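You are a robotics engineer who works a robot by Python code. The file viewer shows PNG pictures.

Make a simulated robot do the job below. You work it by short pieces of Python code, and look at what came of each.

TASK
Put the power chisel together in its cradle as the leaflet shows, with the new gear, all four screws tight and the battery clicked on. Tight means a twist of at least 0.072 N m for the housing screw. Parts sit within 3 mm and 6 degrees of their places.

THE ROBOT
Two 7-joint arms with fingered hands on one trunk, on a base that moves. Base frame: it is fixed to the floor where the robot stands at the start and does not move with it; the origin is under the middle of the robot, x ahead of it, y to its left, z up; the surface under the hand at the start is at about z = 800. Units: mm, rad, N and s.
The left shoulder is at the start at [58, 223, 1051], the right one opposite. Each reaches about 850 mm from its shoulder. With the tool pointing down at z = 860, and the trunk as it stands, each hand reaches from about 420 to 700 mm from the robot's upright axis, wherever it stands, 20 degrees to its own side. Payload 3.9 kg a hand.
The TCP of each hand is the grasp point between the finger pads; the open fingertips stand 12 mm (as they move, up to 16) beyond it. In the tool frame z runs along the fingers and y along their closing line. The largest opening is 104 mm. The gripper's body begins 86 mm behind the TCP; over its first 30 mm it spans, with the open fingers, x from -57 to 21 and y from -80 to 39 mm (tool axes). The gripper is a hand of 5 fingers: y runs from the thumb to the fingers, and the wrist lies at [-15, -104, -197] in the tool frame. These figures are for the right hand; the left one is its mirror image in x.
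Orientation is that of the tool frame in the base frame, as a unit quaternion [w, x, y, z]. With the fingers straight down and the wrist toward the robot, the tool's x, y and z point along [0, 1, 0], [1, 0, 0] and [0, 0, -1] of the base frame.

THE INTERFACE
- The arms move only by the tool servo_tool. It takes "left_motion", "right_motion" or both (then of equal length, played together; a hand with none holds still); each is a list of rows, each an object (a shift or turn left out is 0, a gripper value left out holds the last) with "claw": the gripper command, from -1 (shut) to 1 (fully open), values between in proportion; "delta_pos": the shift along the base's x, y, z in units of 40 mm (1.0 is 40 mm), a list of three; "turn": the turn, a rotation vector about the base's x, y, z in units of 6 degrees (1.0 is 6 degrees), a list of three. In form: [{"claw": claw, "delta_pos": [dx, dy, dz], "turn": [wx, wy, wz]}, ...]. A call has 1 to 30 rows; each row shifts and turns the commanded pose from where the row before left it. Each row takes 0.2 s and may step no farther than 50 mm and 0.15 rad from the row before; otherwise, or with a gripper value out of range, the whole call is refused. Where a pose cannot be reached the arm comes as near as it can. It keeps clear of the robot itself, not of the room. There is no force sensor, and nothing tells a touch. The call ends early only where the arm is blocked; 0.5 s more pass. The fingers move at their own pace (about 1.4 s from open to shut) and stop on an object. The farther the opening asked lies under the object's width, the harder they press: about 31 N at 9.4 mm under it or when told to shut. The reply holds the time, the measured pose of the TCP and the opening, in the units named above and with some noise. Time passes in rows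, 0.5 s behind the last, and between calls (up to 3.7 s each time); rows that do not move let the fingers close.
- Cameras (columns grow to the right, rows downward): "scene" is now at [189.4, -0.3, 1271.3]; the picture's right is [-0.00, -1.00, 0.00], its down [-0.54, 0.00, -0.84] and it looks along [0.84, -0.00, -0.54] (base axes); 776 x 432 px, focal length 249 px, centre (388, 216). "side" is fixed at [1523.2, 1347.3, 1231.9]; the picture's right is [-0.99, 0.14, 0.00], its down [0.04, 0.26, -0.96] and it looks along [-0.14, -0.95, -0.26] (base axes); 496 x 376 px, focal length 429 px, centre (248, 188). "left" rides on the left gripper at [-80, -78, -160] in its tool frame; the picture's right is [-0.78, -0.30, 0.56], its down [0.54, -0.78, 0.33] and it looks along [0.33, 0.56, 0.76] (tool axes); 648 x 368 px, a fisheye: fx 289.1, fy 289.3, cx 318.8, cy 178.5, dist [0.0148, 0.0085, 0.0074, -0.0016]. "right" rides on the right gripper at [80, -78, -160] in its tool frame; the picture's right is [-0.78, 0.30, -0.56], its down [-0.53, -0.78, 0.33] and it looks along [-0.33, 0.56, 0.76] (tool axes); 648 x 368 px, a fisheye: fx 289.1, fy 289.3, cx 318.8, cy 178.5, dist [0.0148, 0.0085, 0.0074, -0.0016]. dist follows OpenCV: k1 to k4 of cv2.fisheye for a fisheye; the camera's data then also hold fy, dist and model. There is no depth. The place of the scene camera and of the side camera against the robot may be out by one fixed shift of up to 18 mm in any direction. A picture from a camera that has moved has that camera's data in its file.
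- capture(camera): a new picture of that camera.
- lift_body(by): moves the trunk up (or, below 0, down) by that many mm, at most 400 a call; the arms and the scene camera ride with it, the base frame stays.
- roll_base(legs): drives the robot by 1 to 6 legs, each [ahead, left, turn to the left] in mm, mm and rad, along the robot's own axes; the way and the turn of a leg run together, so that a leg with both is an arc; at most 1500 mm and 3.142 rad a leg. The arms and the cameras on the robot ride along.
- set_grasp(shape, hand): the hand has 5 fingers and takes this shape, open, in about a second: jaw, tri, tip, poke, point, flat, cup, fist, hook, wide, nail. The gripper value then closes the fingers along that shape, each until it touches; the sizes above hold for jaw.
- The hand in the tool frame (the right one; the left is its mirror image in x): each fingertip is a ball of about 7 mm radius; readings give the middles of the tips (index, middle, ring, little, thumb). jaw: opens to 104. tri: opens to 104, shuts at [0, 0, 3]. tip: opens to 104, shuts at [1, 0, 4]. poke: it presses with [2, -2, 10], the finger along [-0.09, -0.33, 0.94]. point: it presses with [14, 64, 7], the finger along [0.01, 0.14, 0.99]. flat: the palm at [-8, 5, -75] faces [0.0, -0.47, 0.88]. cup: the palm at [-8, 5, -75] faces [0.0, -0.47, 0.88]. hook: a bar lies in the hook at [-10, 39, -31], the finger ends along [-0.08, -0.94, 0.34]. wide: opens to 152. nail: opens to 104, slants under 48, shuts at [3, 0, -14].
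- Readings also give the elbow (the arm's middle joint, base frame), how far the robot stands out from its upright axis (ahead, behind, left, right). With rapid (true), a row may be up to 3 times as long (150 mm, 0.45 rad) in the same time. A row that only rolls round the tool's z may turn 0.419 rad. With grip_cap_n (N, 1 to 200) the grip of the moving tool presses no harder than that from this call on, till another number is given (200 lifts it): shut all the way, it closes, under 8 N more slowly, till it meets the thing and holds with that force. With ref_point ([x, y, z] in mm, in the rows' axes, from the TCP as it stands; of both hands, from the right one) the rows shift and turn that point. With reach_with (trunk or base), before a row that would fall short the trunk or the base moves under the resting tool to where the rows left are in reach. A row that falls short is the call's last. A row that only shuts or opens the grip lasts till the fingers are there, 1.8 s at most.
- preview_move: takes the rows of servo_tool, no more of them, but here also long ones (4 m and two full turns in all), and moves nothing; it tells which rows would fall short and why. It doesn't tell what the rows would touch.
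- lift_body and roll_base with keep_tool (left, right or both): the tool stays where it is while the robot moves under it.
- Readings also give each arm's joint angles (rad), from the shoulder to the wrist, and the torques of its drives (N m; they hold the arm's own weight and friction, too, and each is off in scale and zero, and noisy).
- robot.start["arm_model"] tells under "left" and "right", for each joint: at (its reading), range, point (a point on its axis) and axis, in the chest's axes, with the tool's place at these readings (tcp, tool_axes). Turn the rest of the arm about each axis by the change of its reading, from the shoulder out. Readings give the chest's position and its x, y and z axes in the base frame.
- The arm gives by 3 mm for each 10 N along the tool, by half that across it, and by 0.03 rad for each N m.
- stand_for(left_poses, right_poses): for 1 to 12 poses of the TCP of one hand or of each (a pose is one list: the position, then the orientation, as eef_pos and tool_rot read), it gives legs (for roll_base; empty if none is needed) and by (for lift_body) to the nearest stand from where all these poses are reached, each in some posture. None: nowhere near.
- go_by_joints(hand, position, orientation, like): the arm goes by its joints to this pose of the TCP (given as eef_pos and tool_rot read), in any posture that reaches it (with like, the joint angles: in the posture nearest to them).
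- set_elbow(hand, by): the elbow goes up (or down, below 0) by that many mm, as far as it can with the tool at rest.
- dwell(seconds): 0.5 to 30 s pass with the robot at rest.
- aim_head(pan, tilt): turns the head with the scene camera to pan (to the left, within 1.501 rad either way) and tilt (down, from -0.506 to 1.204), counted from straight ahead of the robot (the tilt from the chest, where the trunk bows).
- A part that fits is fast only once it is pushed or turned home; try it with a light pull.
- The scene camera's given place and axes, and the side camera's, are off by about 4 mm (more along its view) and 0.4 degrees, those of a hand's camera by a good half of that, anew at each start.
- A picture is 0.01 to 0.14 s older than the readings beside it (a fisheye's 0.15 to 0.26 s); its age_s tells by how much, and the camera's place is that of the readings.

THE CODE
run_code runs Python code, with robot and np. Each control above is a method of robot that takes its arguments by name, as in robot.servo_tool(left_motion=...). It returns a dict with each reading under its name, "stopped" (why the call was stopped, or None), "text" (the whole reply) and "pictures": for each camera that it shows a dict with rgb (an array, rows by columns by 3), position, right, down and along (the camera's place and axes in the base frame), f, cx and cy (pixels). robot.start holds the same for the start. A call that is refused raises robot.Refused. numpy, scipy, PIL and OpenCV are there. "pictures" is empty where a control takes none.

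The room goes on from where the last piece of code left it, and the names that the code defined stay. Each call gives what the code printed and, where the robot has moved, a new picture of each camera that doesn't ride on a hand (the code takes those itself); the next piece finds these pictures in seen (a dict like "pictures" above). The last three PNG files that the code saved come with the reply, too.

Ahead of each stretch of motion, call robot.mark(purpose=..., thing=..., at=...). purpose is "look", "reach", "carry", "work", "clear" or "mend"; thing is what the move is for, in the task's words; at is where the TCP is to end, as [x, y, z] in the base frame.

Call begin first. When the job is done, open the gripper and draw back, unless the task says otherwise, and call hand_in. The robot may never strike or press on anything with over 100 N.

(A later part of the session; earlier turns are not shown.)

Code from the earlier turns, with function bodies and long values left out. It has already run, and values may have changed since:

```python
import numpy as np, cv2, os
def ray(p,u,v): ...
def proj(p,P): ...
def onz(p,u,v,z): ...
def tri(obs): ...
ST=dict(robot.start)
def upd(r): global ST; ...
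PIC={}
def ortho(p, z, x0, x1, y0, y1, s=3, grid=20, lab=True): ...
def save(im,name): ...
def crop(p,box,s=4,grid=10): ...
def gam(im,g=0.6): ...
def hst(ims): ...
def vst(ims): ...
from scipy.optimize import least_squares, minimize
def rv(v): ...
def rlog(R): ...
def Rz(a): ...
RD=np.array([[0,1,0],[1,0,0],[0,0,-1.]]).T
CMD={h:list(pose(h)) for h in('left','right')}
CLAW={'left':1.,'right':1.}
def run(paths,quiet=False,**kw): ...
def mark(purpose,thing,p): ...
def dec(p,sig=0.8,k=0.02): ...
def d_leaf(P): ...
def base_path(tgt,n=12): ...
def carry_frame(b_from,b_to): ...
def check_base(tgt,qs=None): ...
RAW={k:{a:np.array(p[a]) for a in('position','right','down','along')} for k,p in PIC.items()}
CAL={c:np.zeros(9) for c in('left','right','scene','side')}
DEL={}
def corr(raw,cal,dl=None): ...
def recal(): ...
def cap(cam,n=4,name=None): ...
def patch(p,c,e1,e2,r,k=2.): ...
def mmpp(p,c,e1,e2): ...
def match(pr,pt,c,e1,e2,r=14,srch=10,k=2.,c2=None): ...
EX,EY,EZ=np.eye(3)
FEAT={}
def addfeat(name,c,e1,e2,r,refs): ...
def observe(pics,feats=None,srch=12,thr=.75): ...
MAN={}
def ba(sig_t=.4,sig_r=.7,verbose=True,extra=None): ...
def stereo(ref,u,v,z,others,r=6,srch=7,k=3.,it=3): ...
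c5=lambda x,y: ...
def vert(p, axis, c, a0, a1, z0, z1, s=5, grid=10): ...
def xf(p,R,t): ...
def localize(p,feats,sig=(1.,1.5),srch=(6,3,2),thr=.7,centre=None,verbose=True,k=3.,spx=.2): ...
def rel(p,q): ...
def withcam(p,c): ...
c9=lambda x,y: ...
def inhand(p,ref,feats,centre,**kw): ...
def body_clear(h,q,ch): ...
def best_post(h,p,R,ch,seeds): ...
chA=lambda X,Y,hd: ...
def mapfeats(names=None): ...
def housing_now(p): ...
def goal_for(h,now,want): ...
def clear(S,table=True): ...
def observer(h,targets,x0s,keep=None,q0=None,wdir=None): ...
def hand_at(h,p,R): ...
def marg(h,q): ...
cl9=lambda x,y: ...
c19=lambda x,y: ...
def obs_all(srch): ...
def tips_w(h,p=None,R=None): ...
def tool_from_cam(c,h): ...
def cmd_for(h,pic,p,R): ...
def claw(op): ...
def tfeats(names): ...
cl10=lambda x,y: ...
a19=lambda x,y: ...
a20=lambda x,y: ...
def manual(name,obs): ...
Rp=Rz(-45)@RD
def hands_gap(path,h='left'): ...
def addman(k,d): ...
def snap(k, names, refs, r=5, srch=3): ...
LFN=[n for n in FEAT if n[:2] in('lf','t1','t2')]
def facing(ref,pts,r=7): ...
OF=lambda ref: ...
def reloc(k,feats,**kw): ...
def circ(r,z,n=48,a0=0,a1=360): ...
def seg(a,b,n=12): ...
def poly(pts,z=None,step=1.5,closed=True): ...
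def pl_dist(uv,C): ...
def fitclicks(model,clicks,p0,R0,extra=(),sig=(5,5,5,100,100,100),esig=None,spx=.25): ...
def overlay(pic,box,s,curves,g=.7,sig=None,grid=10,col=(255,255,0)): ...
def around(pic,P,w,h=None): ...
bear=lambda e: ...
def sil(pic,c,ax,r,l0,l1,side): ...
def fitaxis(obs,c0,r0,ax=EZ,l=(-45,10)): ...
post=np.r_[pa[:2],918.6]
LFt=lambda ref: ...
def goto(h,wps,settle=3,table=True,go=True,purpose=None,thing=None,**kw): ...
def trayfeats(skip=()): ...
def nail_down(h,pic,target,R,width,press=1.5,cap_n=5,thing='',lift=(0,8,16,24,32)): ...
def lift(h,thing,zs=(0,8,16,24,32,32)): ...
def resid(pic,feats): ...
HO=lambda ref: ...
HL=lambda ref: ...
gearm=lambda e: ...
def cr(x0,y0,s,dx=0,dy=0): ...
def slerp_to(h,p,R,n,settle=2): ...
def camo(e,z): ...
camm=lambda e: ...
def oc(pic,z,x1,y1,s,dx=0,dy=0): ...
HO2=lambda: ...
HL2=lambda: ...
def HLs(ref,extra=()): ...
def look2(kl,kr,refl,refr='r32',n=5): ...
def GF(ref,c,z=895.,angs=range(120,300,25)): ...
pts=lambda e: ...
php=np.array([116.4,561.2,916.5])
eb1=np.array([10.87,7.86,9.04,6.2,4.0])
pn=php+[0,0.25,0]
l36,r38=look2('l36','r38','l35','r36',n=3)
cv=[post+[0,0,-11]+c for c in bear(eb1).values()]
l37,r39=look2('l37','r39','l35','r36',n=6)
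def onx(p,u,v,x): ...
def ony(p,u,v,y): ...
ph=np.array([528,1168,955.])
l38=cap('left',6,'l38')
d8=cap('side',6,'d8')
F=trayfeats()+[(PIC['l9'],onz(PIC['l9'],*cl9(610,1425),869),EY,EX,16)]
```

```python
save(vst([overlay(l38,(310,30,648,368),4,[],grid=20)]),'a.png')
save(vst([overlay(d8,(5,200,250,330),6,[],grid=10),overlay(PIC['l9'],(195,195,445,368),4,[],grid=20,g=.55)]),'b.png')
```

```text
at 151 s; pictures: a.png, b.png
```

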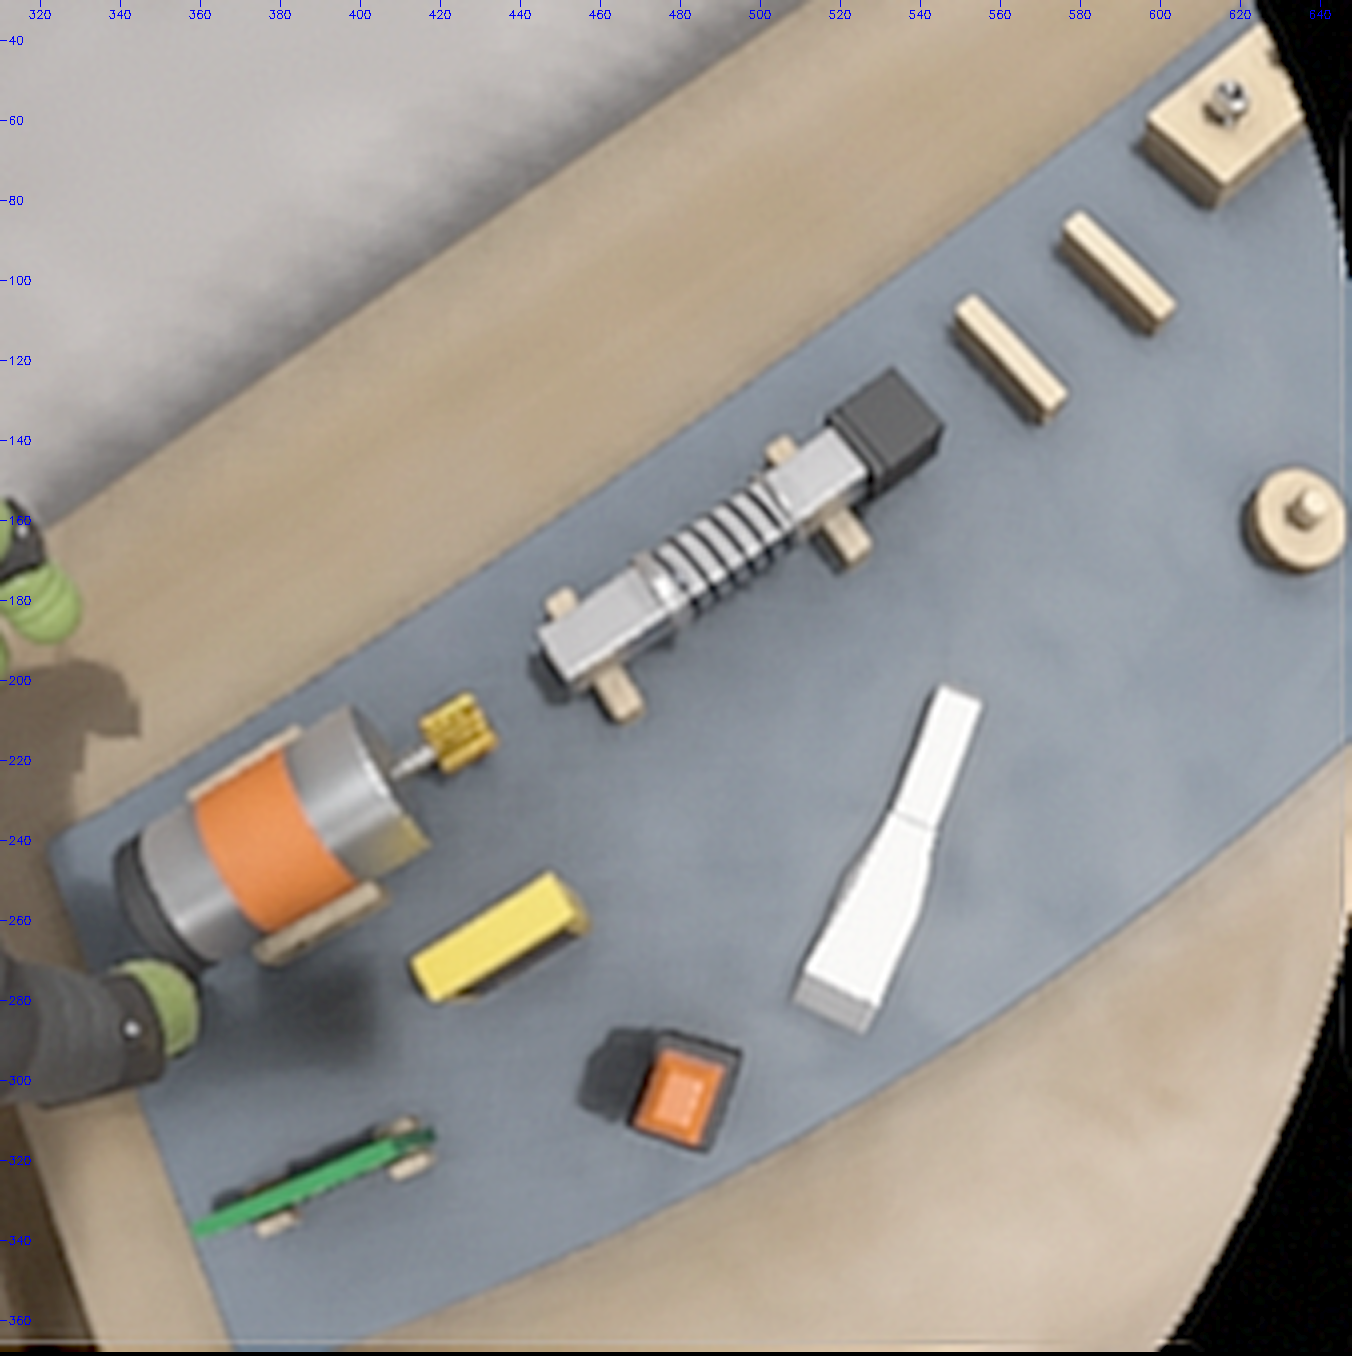

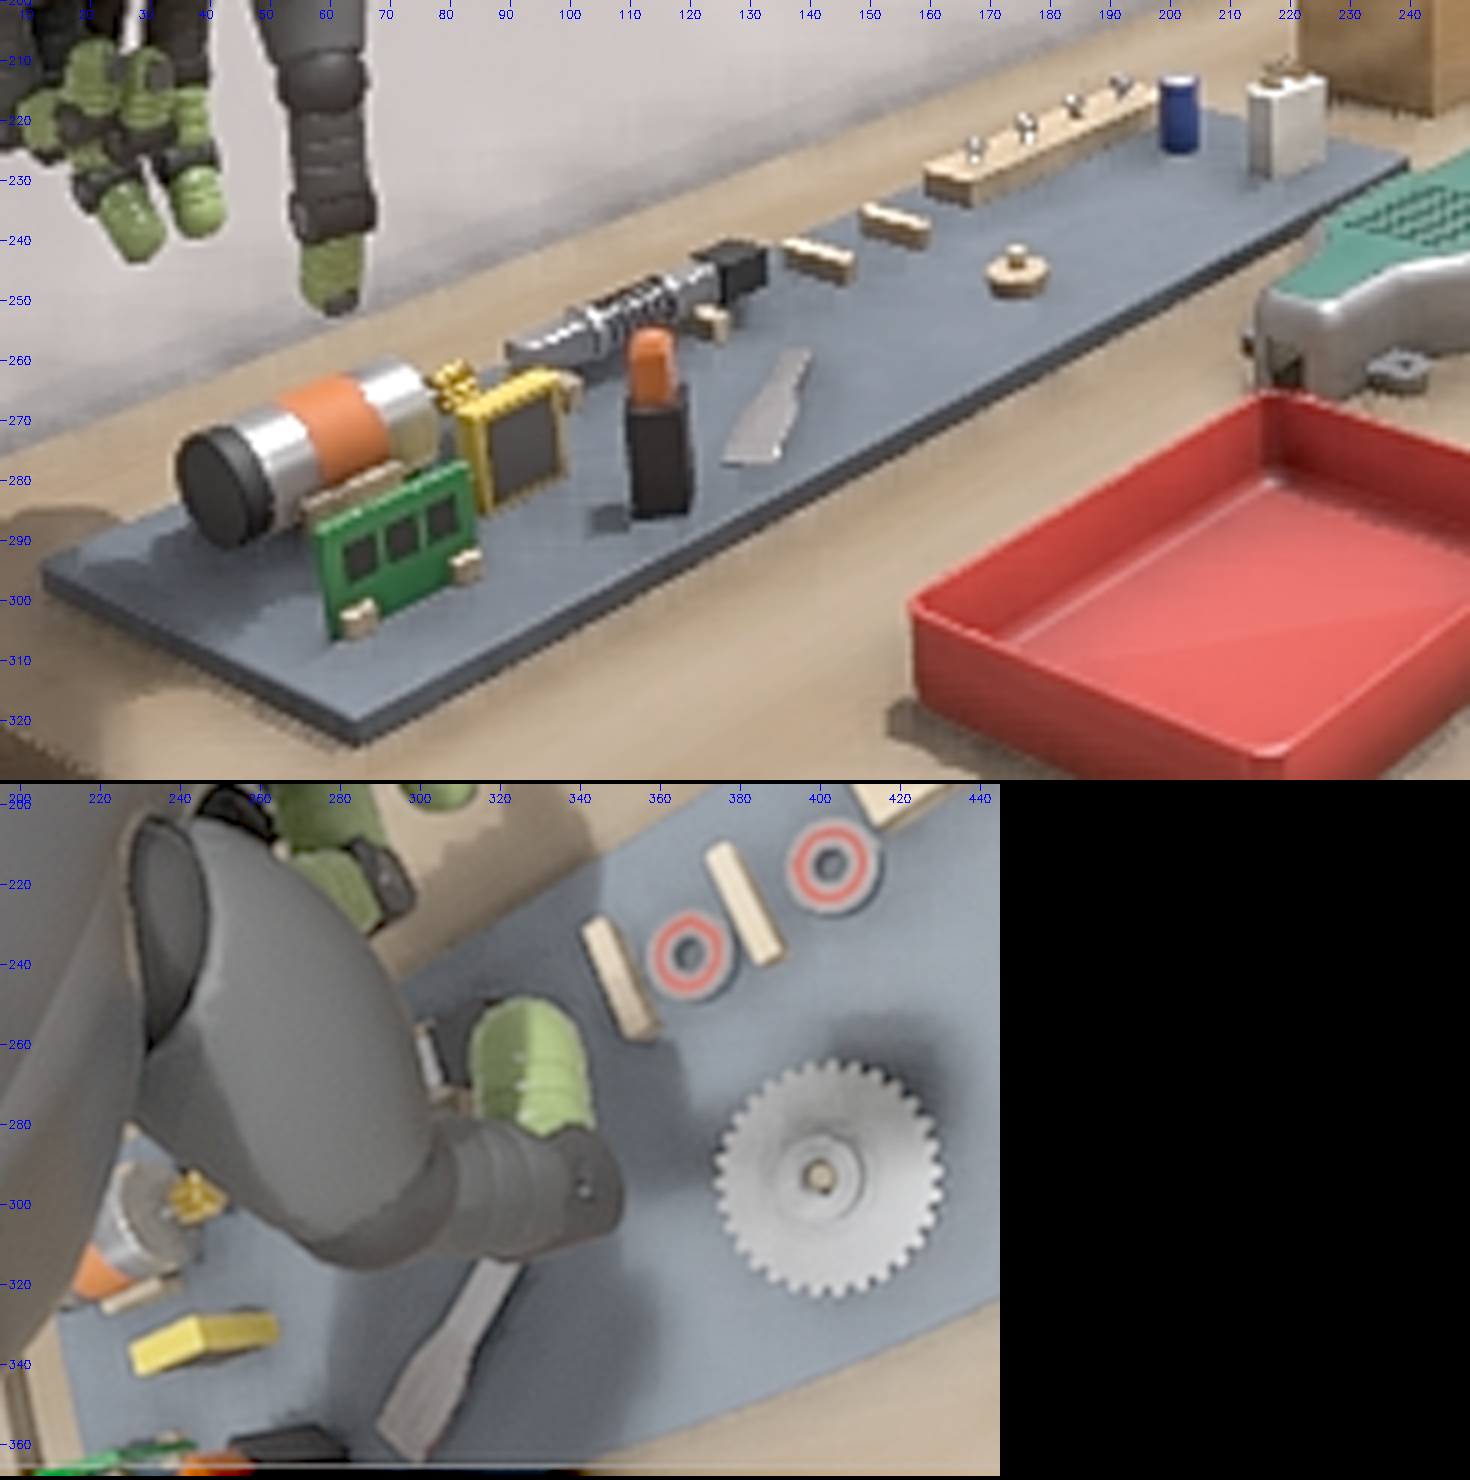

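```python
RAW['l38']=PIC['l38']['raw']; PIC['l38'].update(corr(RAW['l38'],CAL['left']))
a=lambda x,y:(310+x/4,30+y/4); b=lambda x,y:(5+x/6,200+y/6); c=lambda x,y:(195+x/4,195+(y-784)/4)
D=dict(dAf=((1073,218),(866,203),(718,847)),dAn=((1166,310),(925,224),(772,957)),dBf=((964,302),(787,240),(595,922)),dBn=((1059,400),(850,257),(640,1033)),peg=((1311,506),(1016,249),(819,1176)),
 bl1=((793,998),(722,462),(377,1428)),bl2=((864,1034),(779,461),(420,1462)),bl3=((942,684),(787,348),None),bl4=((982,703),(812,351),None),
 ffl=((410,960),(457,410),(130,1350)),fnl=((432,1001),(475,418),(140,1375)),ffr=((551,873),(540,368),(198,1316)),fnr=((573,912),(558,376),(207,1341)),
 pl=((195,1230),(316,524),None),pr=((398,1150),(465,462),None),tfl=((50,845),(42,568),None),chl=((257,944),(303,503),(102,1308)),chr=((378,884),(401,461),(160,1281)),ra1=((539,632),(508,343),None),ra2=((568,684),(528,351),None),sw=((680,1098),(651,331),None))
CAL['side'][6:9]=CAL['scene'][6:9]; recal()
for n,(u,v,w) in D.items():
    ob={'l38':a(*u),'d8':b(*v)}
    if w: ob['l9']=c(*w)
    manual('u_'+n,ob)
addman('l38',{'t_rack1':a(1222,180),'t_rack4':a(1147,118)})
addman('d8',{'t_rack1':b(968,180),'t_rack4':b(925,172),'t_c1':b(1408,160),'t_cap':b(1180,78),'t_s1':b(975,144),'t_s2':b(1026,121),'t_s3':b(1074,100),'t_s4':b(1121,80),'m_top':(399.6,215.0)})
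MAN.pop(('d8','m_top'))
observe(['d8'],LFN,srch=12,thr=.75)
save_post=post.copy()
keepP={k:{a_:PIC[k][a_].copy() for a_ in('position','right','down','along')} for k in('l14','r19','r20')}
keepF={n:FEAT[n]['P'].copy() for n in FEAT if n[:2] in('m_','h_')}
ba(sig_t=.8,sig_r=1.2,verbose=1)
print({n:(FEAT[n]['P']-keepF[n]).round(1).tolist() for n in('m_top','m_h1','m_dw')})
for k in keepP: PIC[k].update(keepP[k])
for n in keepF: FEAT[n]['P']=keepF[n]
for n in FEAT:
    if n[:2]=='u_' or n in('t_c1','t_rack1','t_cap','t_s1','t_s4','t_term'): print(n,FEAT[n]['P'],[(k[0],(proj(PIC[k[0]],FEAT[n]['P'])-MAN[k]).round(1).tolist()) for k in MAN if k[1]==n])
print(DEL['l38'],tool_from_cam(PIC['l38'],'left')[0]-CMD['left'][0])
```

```text
left [ 0.2  0.7  2.3 -0.2  0.4 -2.2 -0.  -0.  -0. ] sd [0.7 0.6 0.8 0.9 0.9 0.9]
right [-0.2  1.6 -0.1  1.6  2.1  4.3  0.   0.   0. ] sd [0.7 0.7 0.7 1.1 0.9 0.8]
scene [ -0.6  -1.1   3.   -1.6   4.   -0.9  -0.4   3.6 -10.6] sd [1.4 1.  1.2 1.3 0.9 0.8]
side [ -0.1   1.2   6.6 -11.6  -1.2   4.1   3.2  -3.9  -6.5] sd [3.6 3.6 6.  3.2 2.5 3.9]
{'m_top': [0.0, 0.1, 0.1], 'm_h1': [0.0, 0.0, 0.1], 'm_dw': [0.0, 0.1, 0.1]}
t_rack1 [531.9 893.3 881.9] [('l38', [0.2, 0.3]), ('d8', [0.2, -0.3])]
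t_cap [509.7 801.9 897.9] [('d8', [-0.2, -0.1])]
t_term [462.4 795.9 903.2] []
t_s1 [544.2 877.8 887.4] [('d8', [-0.2, 0.1])]
t_s4 [545.3 794.4 887.5] [('d8', [0.2, 0.1])]
u_dAf [547.5 929.2 880.5] [('l38', [-0.0, -0.3]), ('d8', [-0.1, 0.2]), ('l9', [0.1, 0.2])]
u_dAn [518.2 928.7 879.5] [('l38', [0.1, 0.2]), ('d8', [0.2, 0.1]), ('l9', [-0.2, -0.3])]
u_dBf [547.3 965.2 880.1] [('l38', [-0.2, -0.1]), ('d8', [0.1, -0.1]), ('l9', [0.2, 0.2])]
u_dBn [517.  964.6 880.7] [('l38', [0.0, 0.2]), ('d8', [0.2, -0.1]), ('l9', [-0.1, -0.3])]
u_peg [468.1 937.1 884.6] [('l38', [0.0, -0.1]), ('d8', [-0.1, 0.2]), ('l9', [0.0, 0.1])]
u_bl1 [ 450.8 1077.2  874.8] [('l38', [-0.1, 0.2]), ('d8', [0.1, -0.9]), ('l9', [0.3, -0.3])]
u_bl2 [ 438.  1068.1  873.2] [('l38', [-0.1, -0.2]), ('d8', [-0.1, -0.1]), ('l9', [0.2, 0.5])]
u_bl3 [ 485.9 1021.5  877.6] [('l38', [0.1, 0.0]), ('d8', [-0.2, 0.0])]
u_bl4 [ 478.5 1016.8  876.9] [('l38', [-0.1, -0.0]), ('d8', [0.3, -0.1])]
u_ffl [ 489.3 1135.   903.7] [('l38', [0.2, 0.4]), ('d8', [-0.8, -0.4]), ('l9', [0.0, -0.7])]
u_fnl [ 481.  1134.6  902.7] [('l38', [0.2, 0.1]), ('d8', [-0.3, 0.0]), ('l9', [-0.1, -0.1])]
u_ffr [ 491.4 1105.2  902.6] [('l38', [0.1, -0.1]), ('d8', [-0.1, 0.2]), ('l9', [-0.2, 0.0])]
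u_fnr [ 483.5 1105.   902. ] [('l38', [-0.0, -0.3]), ('d8', [0.1, 0.3]), ('l9', [-0.3, 0.6])]
u_pl [ 459.3 1194.3  904.4] [('l38', [-0.2, -0.1]), ('d8', [0.7, 0.2])]
u_pr [ 459.  1151.5  902.9] [('l38', [-0.1, -0.0]), ('d8', [0.9, 0.1])]
u_tfl [ 562.  1214.2  869.6] [('l38', [0.0, 0.0]), ('d8', [-0.0, -0.0])]
u_chl [ 511.2 1168.4  883.4] [('l38', [-0.0, 0.1]), ('d8', [0.0, -0.1]), ('l9', [0.6, -1.7])]
u_chr [ 510.4 1139.2  883.4] [('l38', [-0.0, 0.0]), ('d8', [-0.1, -0.1]), ('l9', [0.1, 0.0])]
u_ra1 [ 536.  1085.5  891.7] [('l38', [0.2, 0.0]), ('d8', [-0.7, -0.1])]
u_ra2 [ 523.6 1086.   892.3] [('l38', [-0.0, -0.0]), ('d8', [0.1, 0.0])]
u_sw [ 446.2 1100.9  924.3] [('l38', [0.0, 0.0]), ('d8', [-0.1, 0.0])]
[-0.3  0.6  0.4  0.2 -0.   0.6] [ 2.6 -0.7 -1.2]
at 151 s; pictures: none, as the robot has not moved
```

```python
def circY(r,y,n=48): t=np.linspace(0,2*np.pi,n); return np.c_[r*np.cos(t),np.full(n,y),r*np.sin(t)]
def fit2(model,clicks,p0,R0,extra=(),sig=(5,5,5,100,100,100),esig=None,spx=.3):
    """as fitclicks; a curve given as ('sil',centre,axis,r,l0,l1) is a cylinder's outline"""
    e0=np.array(extra,float); es=np.array(esig if esig is not None else np.ones(len(e0)),float)
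    def f(x,raw=False):
        M=model(e0+x[6:]); R=rv(x[3:6]/1000)@R0; p=p0+x[:3]; out=[]
        for pic,c,uv in clicks:
            uv=np.atleast_2d(np.array(uv,float)); m=M[c]
            if isinstance(m,tuple):
                ds=np.array([pl_dist(uv,proj(pic,sil(pic,p+R@np.array(m[1],float),R@np.array(m[2],float),m[3],m[4],m[5],s))) for s in(1,-1)]); out.append(ds[np.abs(ds).argmin(0),np.arange(len(uv))])
            else:
                C=proj(pic,p+np.atleast_2d(m)@R.T); out.append(pl_dist(uv,C) if len(C)>1 else (uv-C).ravel())
        if raw: return out
        return np.r_[np.concatenate(out)/spx,x[:6]/np.array(sig),x[6:]/es]
    o=least_squares(f,np.zeros(6+len(e0)),loss='soft_l1',f_scale=1.5); x=o.x; sd=np.sqrt(np.diag(np.linalg.inv(o.jac.T@o.jac)))
    print('fit',(p0+x[:3]).round(2).tolist(),'turn',np.degrees(x[3:6]/1000),'extra',(e0+x[6:]).round(2).tolist(),'sd',sd[:3].round(2).tolist(),np.degrees(sd[3:6]/1000),'rms',[round(float(np.sqrt(np.mean(r**2))),2) for r in f(x,True)])
    return p0+x[:3],rv(x[3:6]/1000)@R0,e0+x[6:]
def curves(M,p,R,pic):
    out=[]
    for m in M.values():
        if isinstance(m,tuple): out+=[sil(pic,p+R@np.array(m[1],float),R@np.array(m[2],float),m[3],m[4],m[5],s) for s in(1,-1)]
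        else: out.append(p+np.atleast_2d(m)@R.T)
    return out
mot=lambda e:dict(front=circY(e[0],-e[1]/2),rear=circY(e[0]-.5,e[1]/2),side=('sil',[0,0,0],[0,1,0],e[0],-35,35),shaft=seg([0,-30,0],[0,-45,0]),pin=np.array([0,-e[2],0]),o1=circY(e[0]+.1,e[3]),o2=circY(e[0]+.1,e[4]))
a=cr(310,30,4); b=cr(5,200,6); l38=PIC['l38']; d8=PIC['d8']
cl=[(l38,'front',a([(352,709),(372,755),(398,810),(428,846)])),(l38,'rear',a([(120,850),(115,885),(135,920),(170,955)])),(l38,'side',a([(305,734),(345,709),(150,830),(185,808),(385,875),(425,852),(222,962),(255,942)])),(l38,'shaft',a([(400,770),(428,756)])),(l38,'pin',a([(458,733)])),
    (l38,'o1',a([(280,755),(305,825),(345,880)])),(l38,'o2',a([(197,805),(215,865),(262,925)])),
    (d8,'rear',b([(178,470),(212,430),(243,465),(252,510),(228,547),(188,518)])),(d8,'side',b([(250,407),(380,362)])),(d8,'pin',b([(452,385)]))]
pm,Rm,em=fit2(mot,cl,np.array([529.5,1158,886.5]),np.eye(3),[17.4,61,47,-13,10],esig=[1,3,5,5,5],sig=(5,5,3,10,1,100),spx=.4)
save(hst([overlay(l38,(325,195,445,285),5,curves(mot(em),pm,Rm,l38)),overlay(d8,(25,250,95,300),8,curves(mot(em),pm,Rm,d8))]),'a.png')
```

```text
fit [527.0, 1154.49, 889.2] turn [1.4 0.  0.9] extra [16.47, 57.74, 44.7, -11.72, 11.52] sd [0.22, 0.27, 0.51] [0.8 0.1 0.4] rms [0.52, 1.22, 0.38, 0.32, 0.46, 0.2, 2.55, 0.75, 0.49, 0.64]
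at 151 s; pictures: a.png
```

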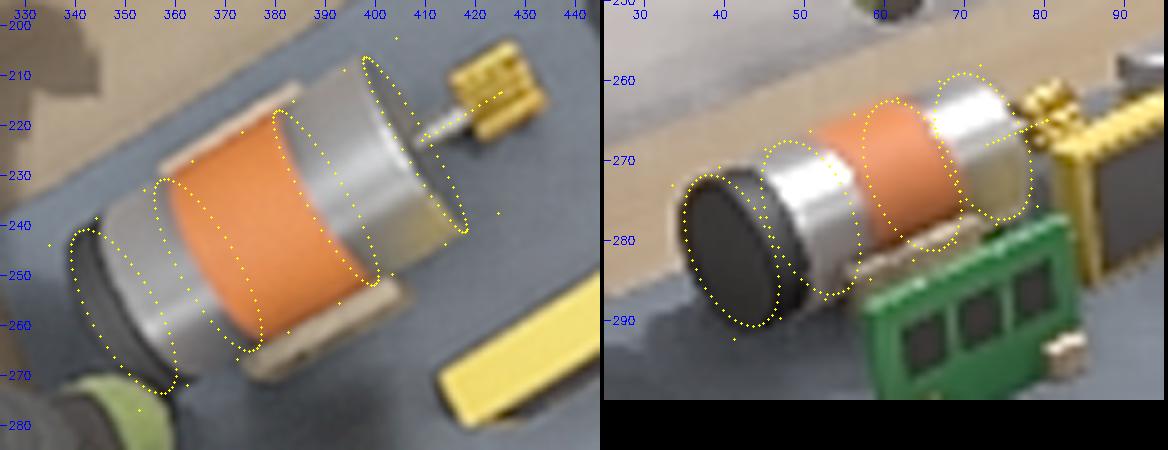

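```python
pgm,Rgm=cmd_for('left',l38,np.array([527.4,1157.3,895.6]),Rz(.7)@RD)
path=goto('left',[(pgm+[0,0,25],Rgm,claw(52),22),(pgm,Rgm,None,10)],settle=1,purpose='reach',thing='motor')
r=run({'left':[(pgm,Rgm,-1)]},grip_cap_n=25); r=run({'left':[(pgm,Rgm,-1)]*3}); print(ST['left_fingertips'])
l39=cap('left',3,'l39')
lift('left','motor',(4,10,20,32,45,45,45))
l40=cap('left',4,'l40'); d9=cap('side',4,'d9')
save(hst([overlay(l39,(250,150,410,300),3,[],grid=0),overlay(l40,(250,150,410,300),3,[],grid=0),gam(crop(d9,(10,200,110,300),4.5,0))]),'a.png')
```

```text
left 7 rows; ik err 0.0 q [ 58.  82. -74.  71.  68. -41.  38.] {'table': (25.0, 0, 5)}
left at [ 524.3 1156.7  895.4] rot [-0.2 -0.2  0.9] err [-0.5 -1.3 -1.4] [-0.11, -0.04, 0.12] open 51.6 q [ 57.  82. -73.  72.  68. -41.  38.] elbow [ 145. 1274. 1184.] t 152.4
left at [ 524.5 1156.8  895.8] rot [-0.2 -0.2  0.9] err [-0.3 -1.2 -1. ] [-0.11, -0.04, 0.12] open 28.0 q [ 57.  82. -73.  72.  68. -41.  38.] elbow [ 145. 1274. 1184.] t 154.1
left at [ 524.7 1157.6  896.7] rot [-0.2 -0.2  0.9] err [-0.1 -0.3 -0.1] [-0.11, -0.04, 0.12] open 25.1 q [ 57.  82. -73.  72.  68. -41.  38.] elbow [ 145. 1274. 1184.] t 155.1
[[-8.2, 22.6, 3.6], [9.5, 22.9, 4.8], [25.1, -5.7, -64.3], [35.3, -6.9, -69.2], [0.6, -18.5, 3.1]]
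left at [ 524.6 1156.5  941.2] rot [-0.2 -0.2  0.9] err [-0.2 -1.5 -0.6] [-0.11, -0.04, 0.12] open 24.8 q [ 61.  85. -70.  75.  69. -47.  36.] elbow [ 138. 1281. 1193.] t 156.6
[[-9.9, 21.3, 3.9], [9.5, 22.9, 4.8], [25.2, -4.8, -65.1], [36.8, -5.1, -71.4], [0.6, -18.5, 3.1]]
at 157 s; pictures: scene, side, a.png
```

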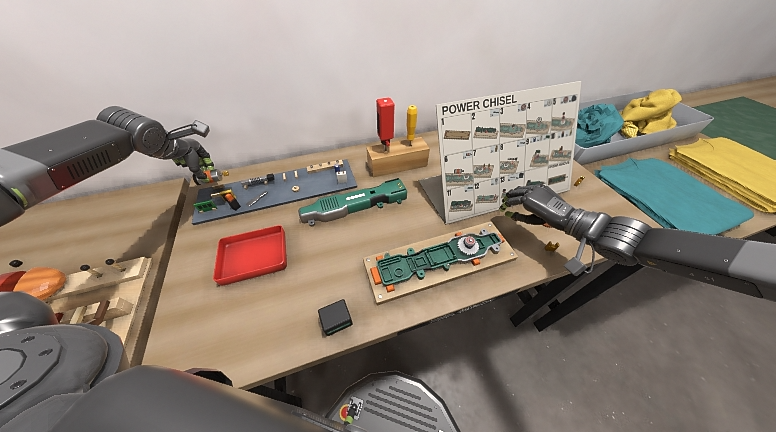

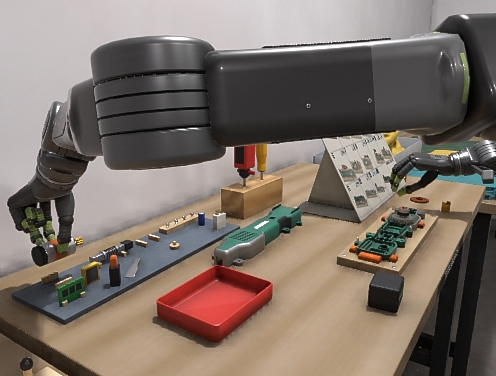

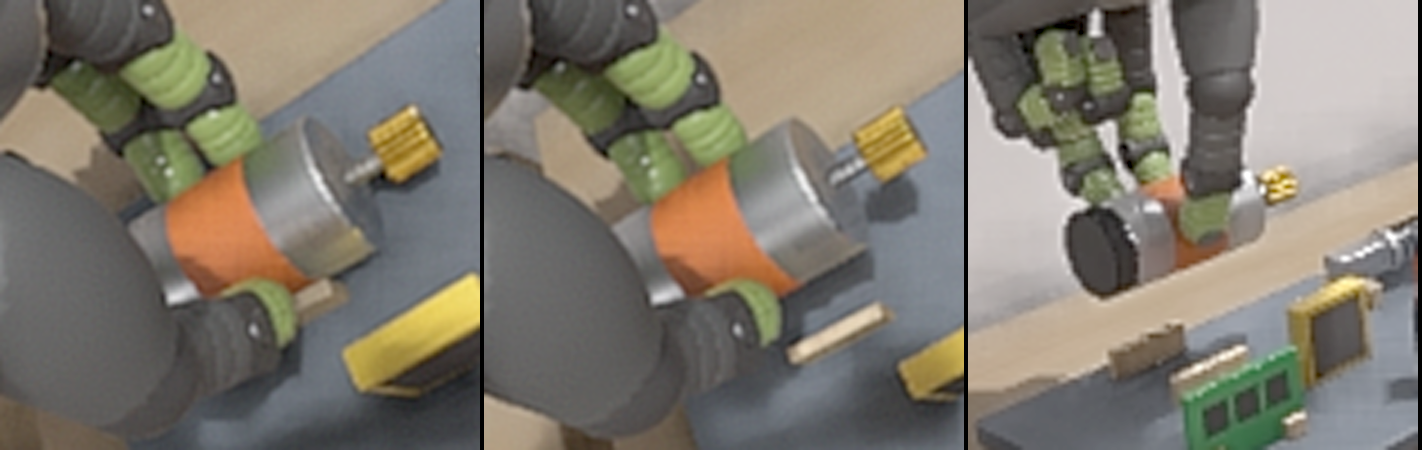

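```python
seat=np.array([116.1,630.2,900.6]); mt=np.array([-3,1.5,7.5])
php=seat+[0,0,18]-RD@mt
path=goto('left',[([490,1120,985],RD,-1,30),([150,680,985],RD,-1),(php+[0,0,12],RD,-1,22),(php,RD,-1,8)],settle=6,purpose='carry',thing='motor')
l41,r40=look2('l41','r40','l35','r39',n=5)
pt,Rt=tool_from_cam(l41,'left'); p_=pt+Rt@mt; print(p_-seat)
save(vst([crop(l41,(0,0,648,368),1.6,0),hst([overlay(l41,(280,160,400,280),6,[]),overlay(r40,(50,0,170,110),6,[])])]),'a.png')
```

```text
left 31 rows; ik err 0.0 q [  79.   10.  -95.  105.   48. -111.  127.] {'cradle': (21.0, 4, 24), 'table': (53.0, 4, 24)}
left at [113.5 632.5 924.6] rot [ 0.1 -0.3 -0.1] err [-1.1 -0.7 -1.5] [0.12, -0.3, -0.1] open 24.7 q [  91.    8. -106.  106.   59. -101.  135.] elbow [ 196.  873. 1206.] t 163.6
localize 12 of 14 med 0.05 max 0.48 shift [-1.  -0.2 -0.3] mrad [ 1.   1.1 -3.1]
localize 13 of 16 med 0.33 max 2.61 shift [-0.  -0.7  1.6] mrad [-0.8 -0.5  2.8]
[-0.5 -1.4 18.8]
at 164 s; pictures: scene, side, a.png
```

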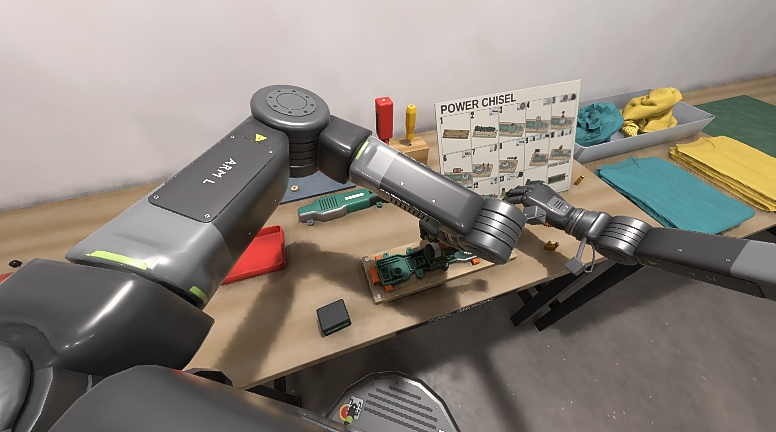

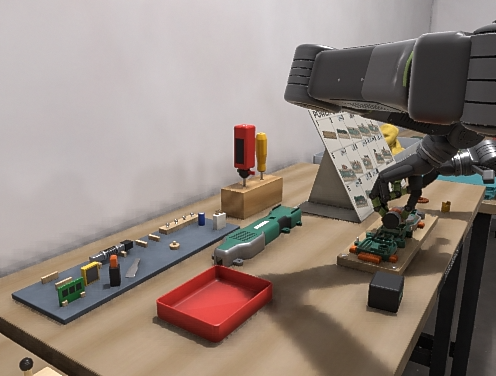

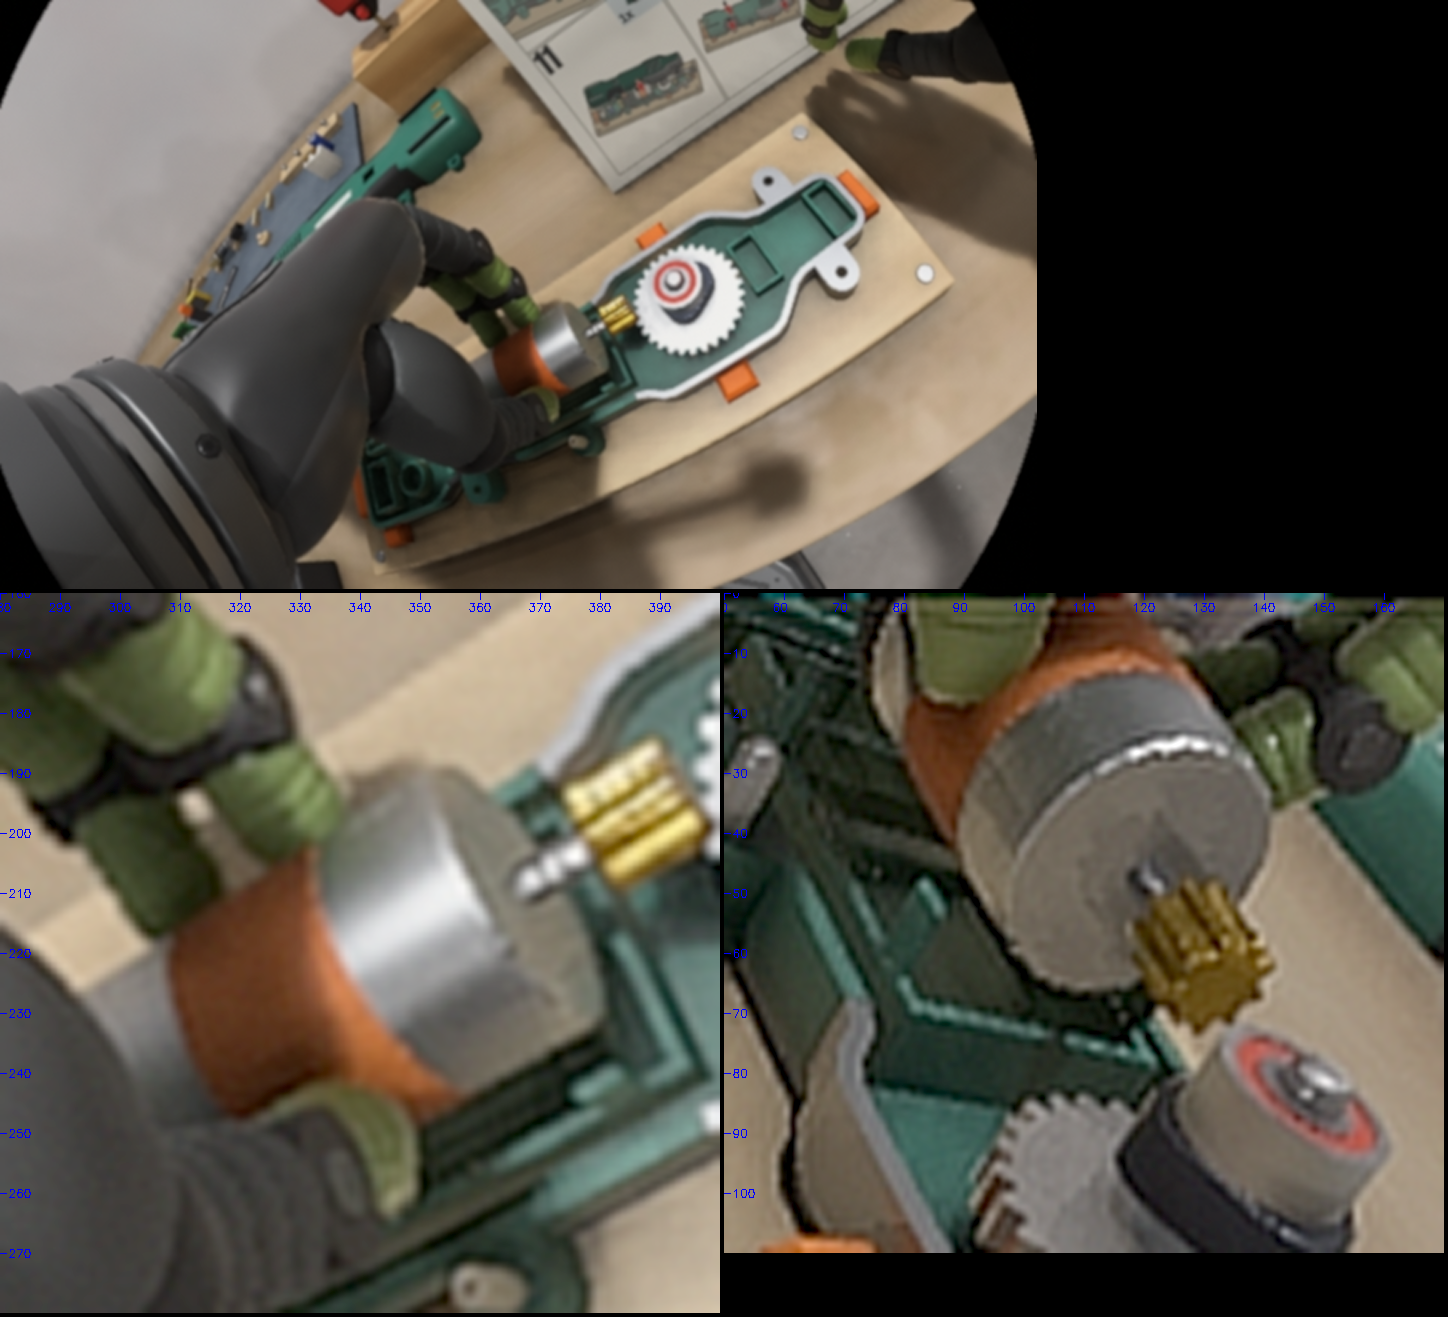

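```python
A=cr(280,160,6,0,593); B=cr(50,0,6,724,593)
mot=lambda e:dict(front=circY(e[0]-.3,-29.5),side=('sil',[0,0,0],[0,1,0],e[0],-35,35),sb=np.array([0,-29.5,0]),pin=np.array([0,-e[1],0]),pe=np.array([0,-e[1]-e[4],0]),o1=circY(e[0],e[2]),o2=circY(e[0],e[3]),rear=circY(e[0],29.5))
cl=[(l41,'front',A([(450,850),(490,930),(545,1000),(470,778),(505,825),(580,930),(603,1010)])),(l41,'side',A([(475,1093),(585,1043),(115,972),(160,947)])),(l41,'sb',A([(522,882)])),(l41,'pin',A([(640,812)])),(l41,'o1',A([(318,860),(335,960),(390,1040),(452,1098)])),(l41,'o2',A([(168,950),(180,1040),(215,1105)])),
    (r40,'front',B([(1160,752),(1230,760),(1268,810),(1255,880),(1110,990),(1050,982),(1010,935),(1020,860),(1075,790)])),(r40,'sb',B([(1143,872)])),(r40,'pe',B([(1217,985)])),(r40,'o1',B([(1100,672),(1180,680),(1000,730),(962,820)])),(r40,'side',B([(905,740),(940,830),(1195,665),(1255,770)]))]
pm,Rm,em=fit2(mot,cl,p_,np.eye(3),[17,45.5,-12,11.5,6],esig=[1,3,3,3,2],sig=(5,5,5,100,1,100),spx=.4)
print('front face',pm+Rm@[0,-29.5,0])
print('corner',tri([(l41,*A([(683,1083)])[0]),(r40,*B([(910,1003)])[0])]),'far',onz(r40,*B([(1148,1057)])[0],889.5))
pk=poly([(97.6,598.5),(135,598.5),(135,661.5),(97.6,661.5)],889.5,3)
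save(hst([overlay(l41,(280,160,400,280),6,curves(mot(em),pm,Rm,l41)+pk),overlay(r40,(50,0,170,110),6,curves(mot(em),pm,Rm,r40)+pk)]),'a.png')
```

```text
fit [116.91, 631.42, 914.21] turn [0.3 0.  1. ] extra [16.95, 45.67, -12.8, 8.44, 5.22] sd [0.24, 0.17, 0.26] [0.4 0.1 0.4] rms [1.01, 1.4, 0.76, 0.07, 1.01, 0.23, 0.42, 0.41, 0.04, 0.83, 1.78]
front face [117.4 601.9 914.1]
corner (array([ 95.6, 599. , 892.7]), [array([ 0.2, -1.5]), array([-1.4, -0.6])]) far [139.3 604.2 889.5]
at 164 s; pictures: a.png
```

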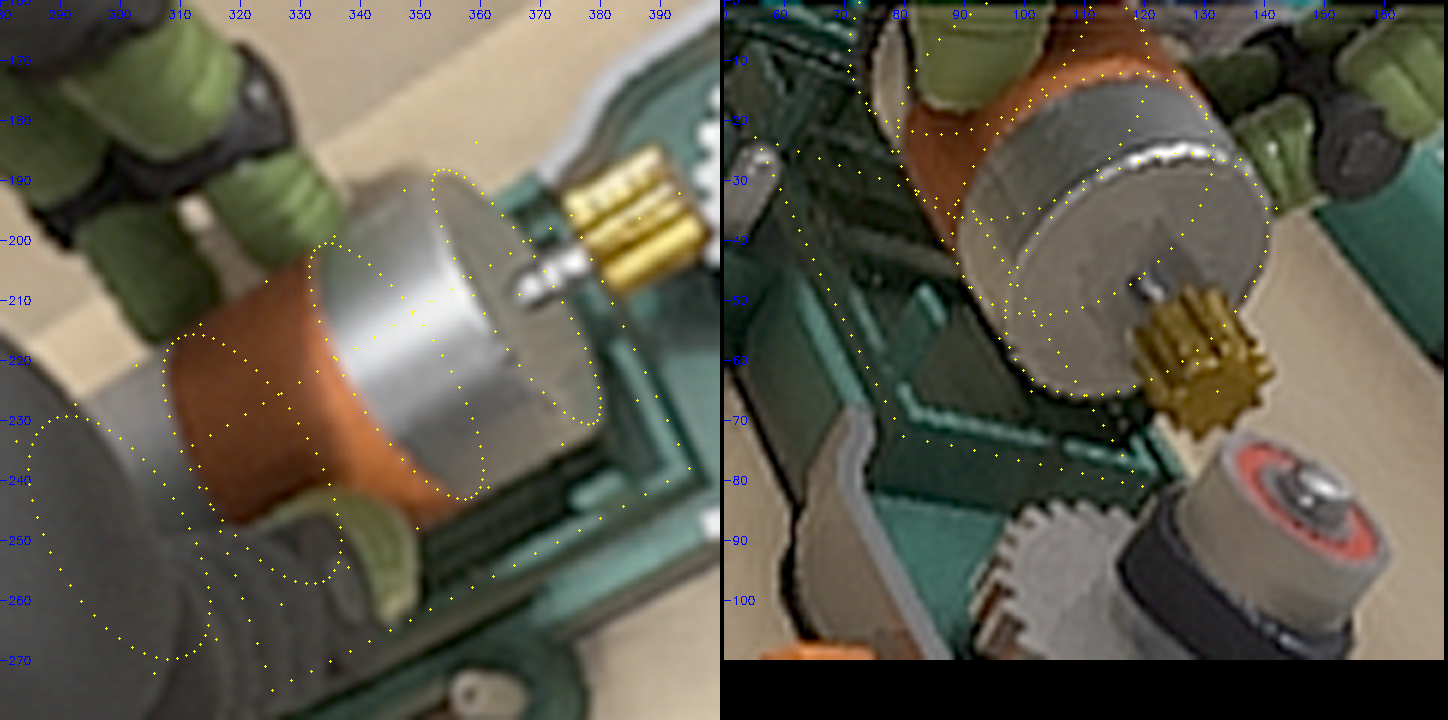

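```python
import inspect
L,Rr=look2('l42','r41','l35','r39')
save(gam(crop(dec(L,1.),(150,100,500,368),3,20),.7),'a.png')
save(gam(crop(dec(Rr,.8),(150,0,500,268),3,20),.7),'b.png')
save(gam(crop(PIC['r19'],(0,0,648,368),2,20),.7),'c.png')
print(CMD, CLAW)
```

```text
localize 12 of 14 med 0.05 max 0.48 shift [-1.  -0.2 -0.3] mrad [ 0.9  1.  -3.1]
localize 13 of 16 med 0.32 max 2.57 shift [-0.  -0.7  1.6] mrad [-0.8 -0.5  2.7]
{'left': [array([114.6, 633.2, 926.1]), array([[ 0.,  1.,  0.],
       [ 1.,  0.,  0.],
       [ 0.,  0., -1.]])], 'right': [array([165., 428., 922.]), array([[-0.4,  0.7,  0.6],
       [ 0.9,  0.4,  0.1],
       [-0.2,  0.6, -0.8]])]} {'left': -1.0, 'right': -0.9000000000000002}
at 164 s; pictures: a.png, b.png, c.png
```

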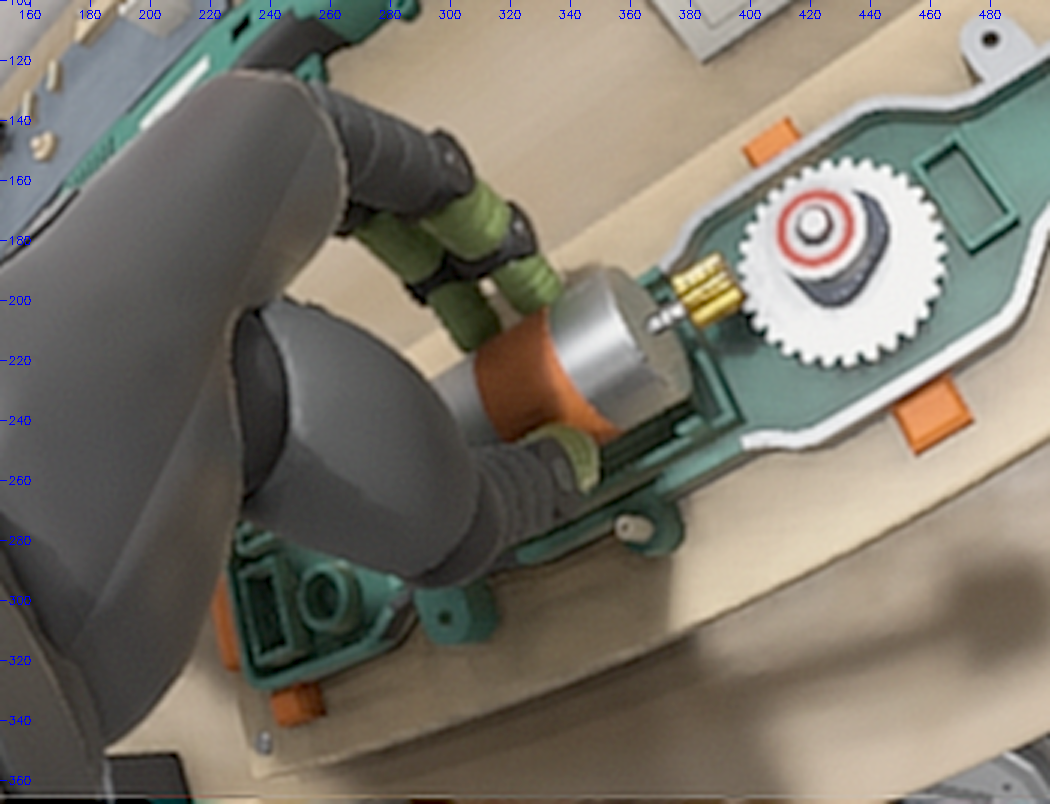

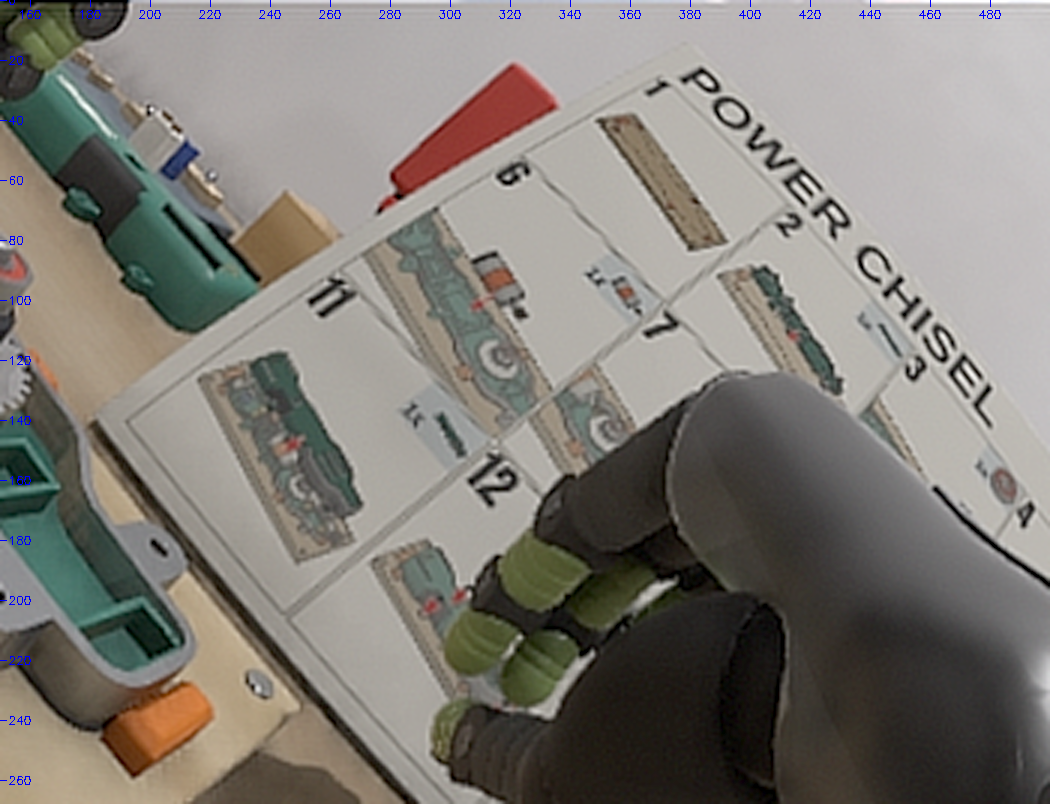

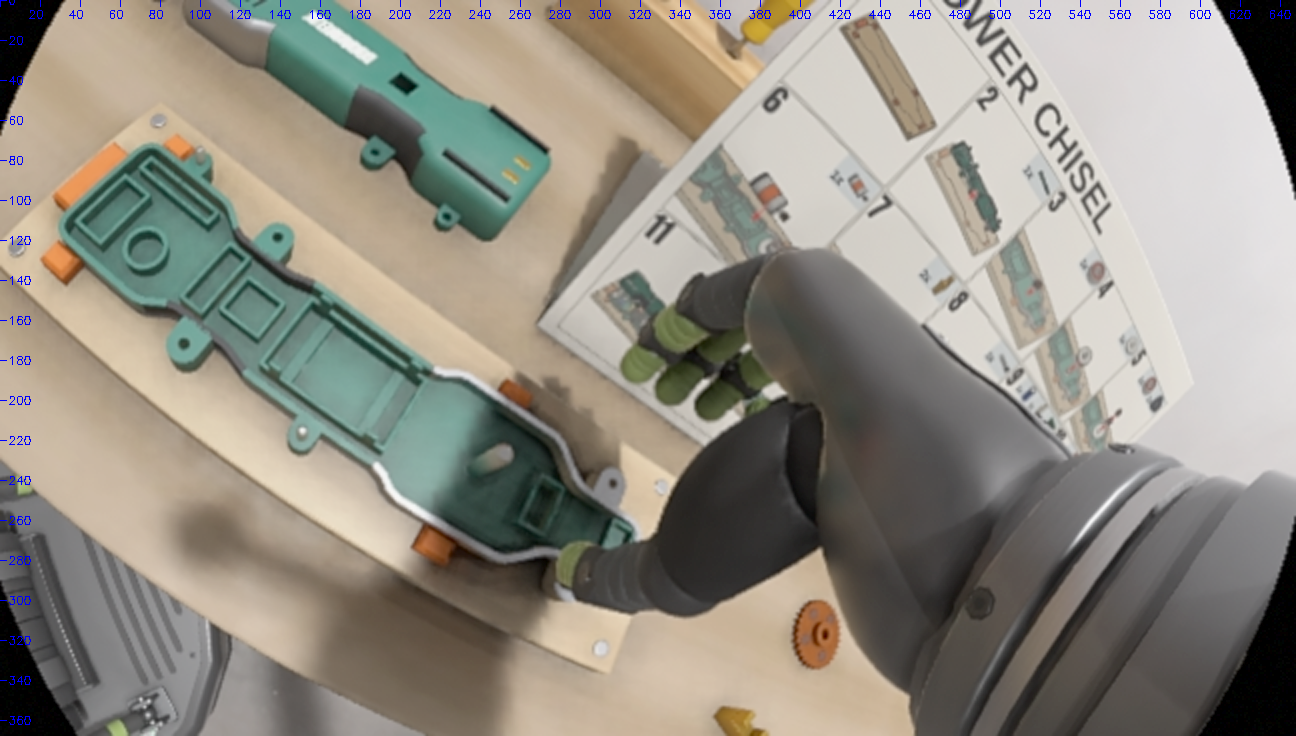

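```python
print(pm, np.degrees(rlog(Rm)))
pg,Rg=goal_for('left',(pm,Rz(1.0)),(np.array([116.1,630.3,900.6]),np.eye(3)))
print(pg,np.degrees(rlog(Rg@RD.T)))
mark('carry','motor',pg)
p0=CMD['left'][0].copy()
path=[(np.r_[p0[:2]+(pg[:2]-p0[:2])*a,p0[2]-d],rv(a*rlog(Rg@RD.T))@RD,-1) for a,d in((.6,.5),(1,2),(1,4.5),(1,7.5),(1,10),(1,12),(1,13.6),(1,13.6),(1,13.6))]
run({'left':path})
L,Rr=look2('l43','r42','l35','r39')
save(gam(crop(dec(L,1.),(270,160,430,310),6,20),.7),'a.png')
save(gam(crop(dec(Rr,.8),(20,0,200,160),6,20),.7),'b.png')
print(tool_from_cam(L,'left')[0],tool_from_cam(PIC['l42'],'left')[0])
```

```text
[116.9 631.4 914.2] [0.3 0.  1. ]
[113.8 632.1 912.5] [ 0.  0. -1.]
left at [112.5 632.1 915.1] rot [ 0.3 -0.2 -0.9] err [-1.3  0.   2.6] [0.27, -0.25, 0.13] open 24.7 q [  89.    8. -107.  105.   57. -100.  135.] elbow [ 194.  873. 1200.] t 165.5
localize 12 of 14 med 0.05 max 0.54 shift [-1.1 -0.5 -0. ] mrad [ 1.2  1.5 -2.3]
localize 11 of 16 med 0.25 max 0.56 shift [-1.2 -1.   1.6] mrad [ 2.8  1.6 -0.4]
[113.5 630.7 915.4] [114.1 631.8 926.9]
at 166 s; pictures: scene, side, a.png, b.png
```

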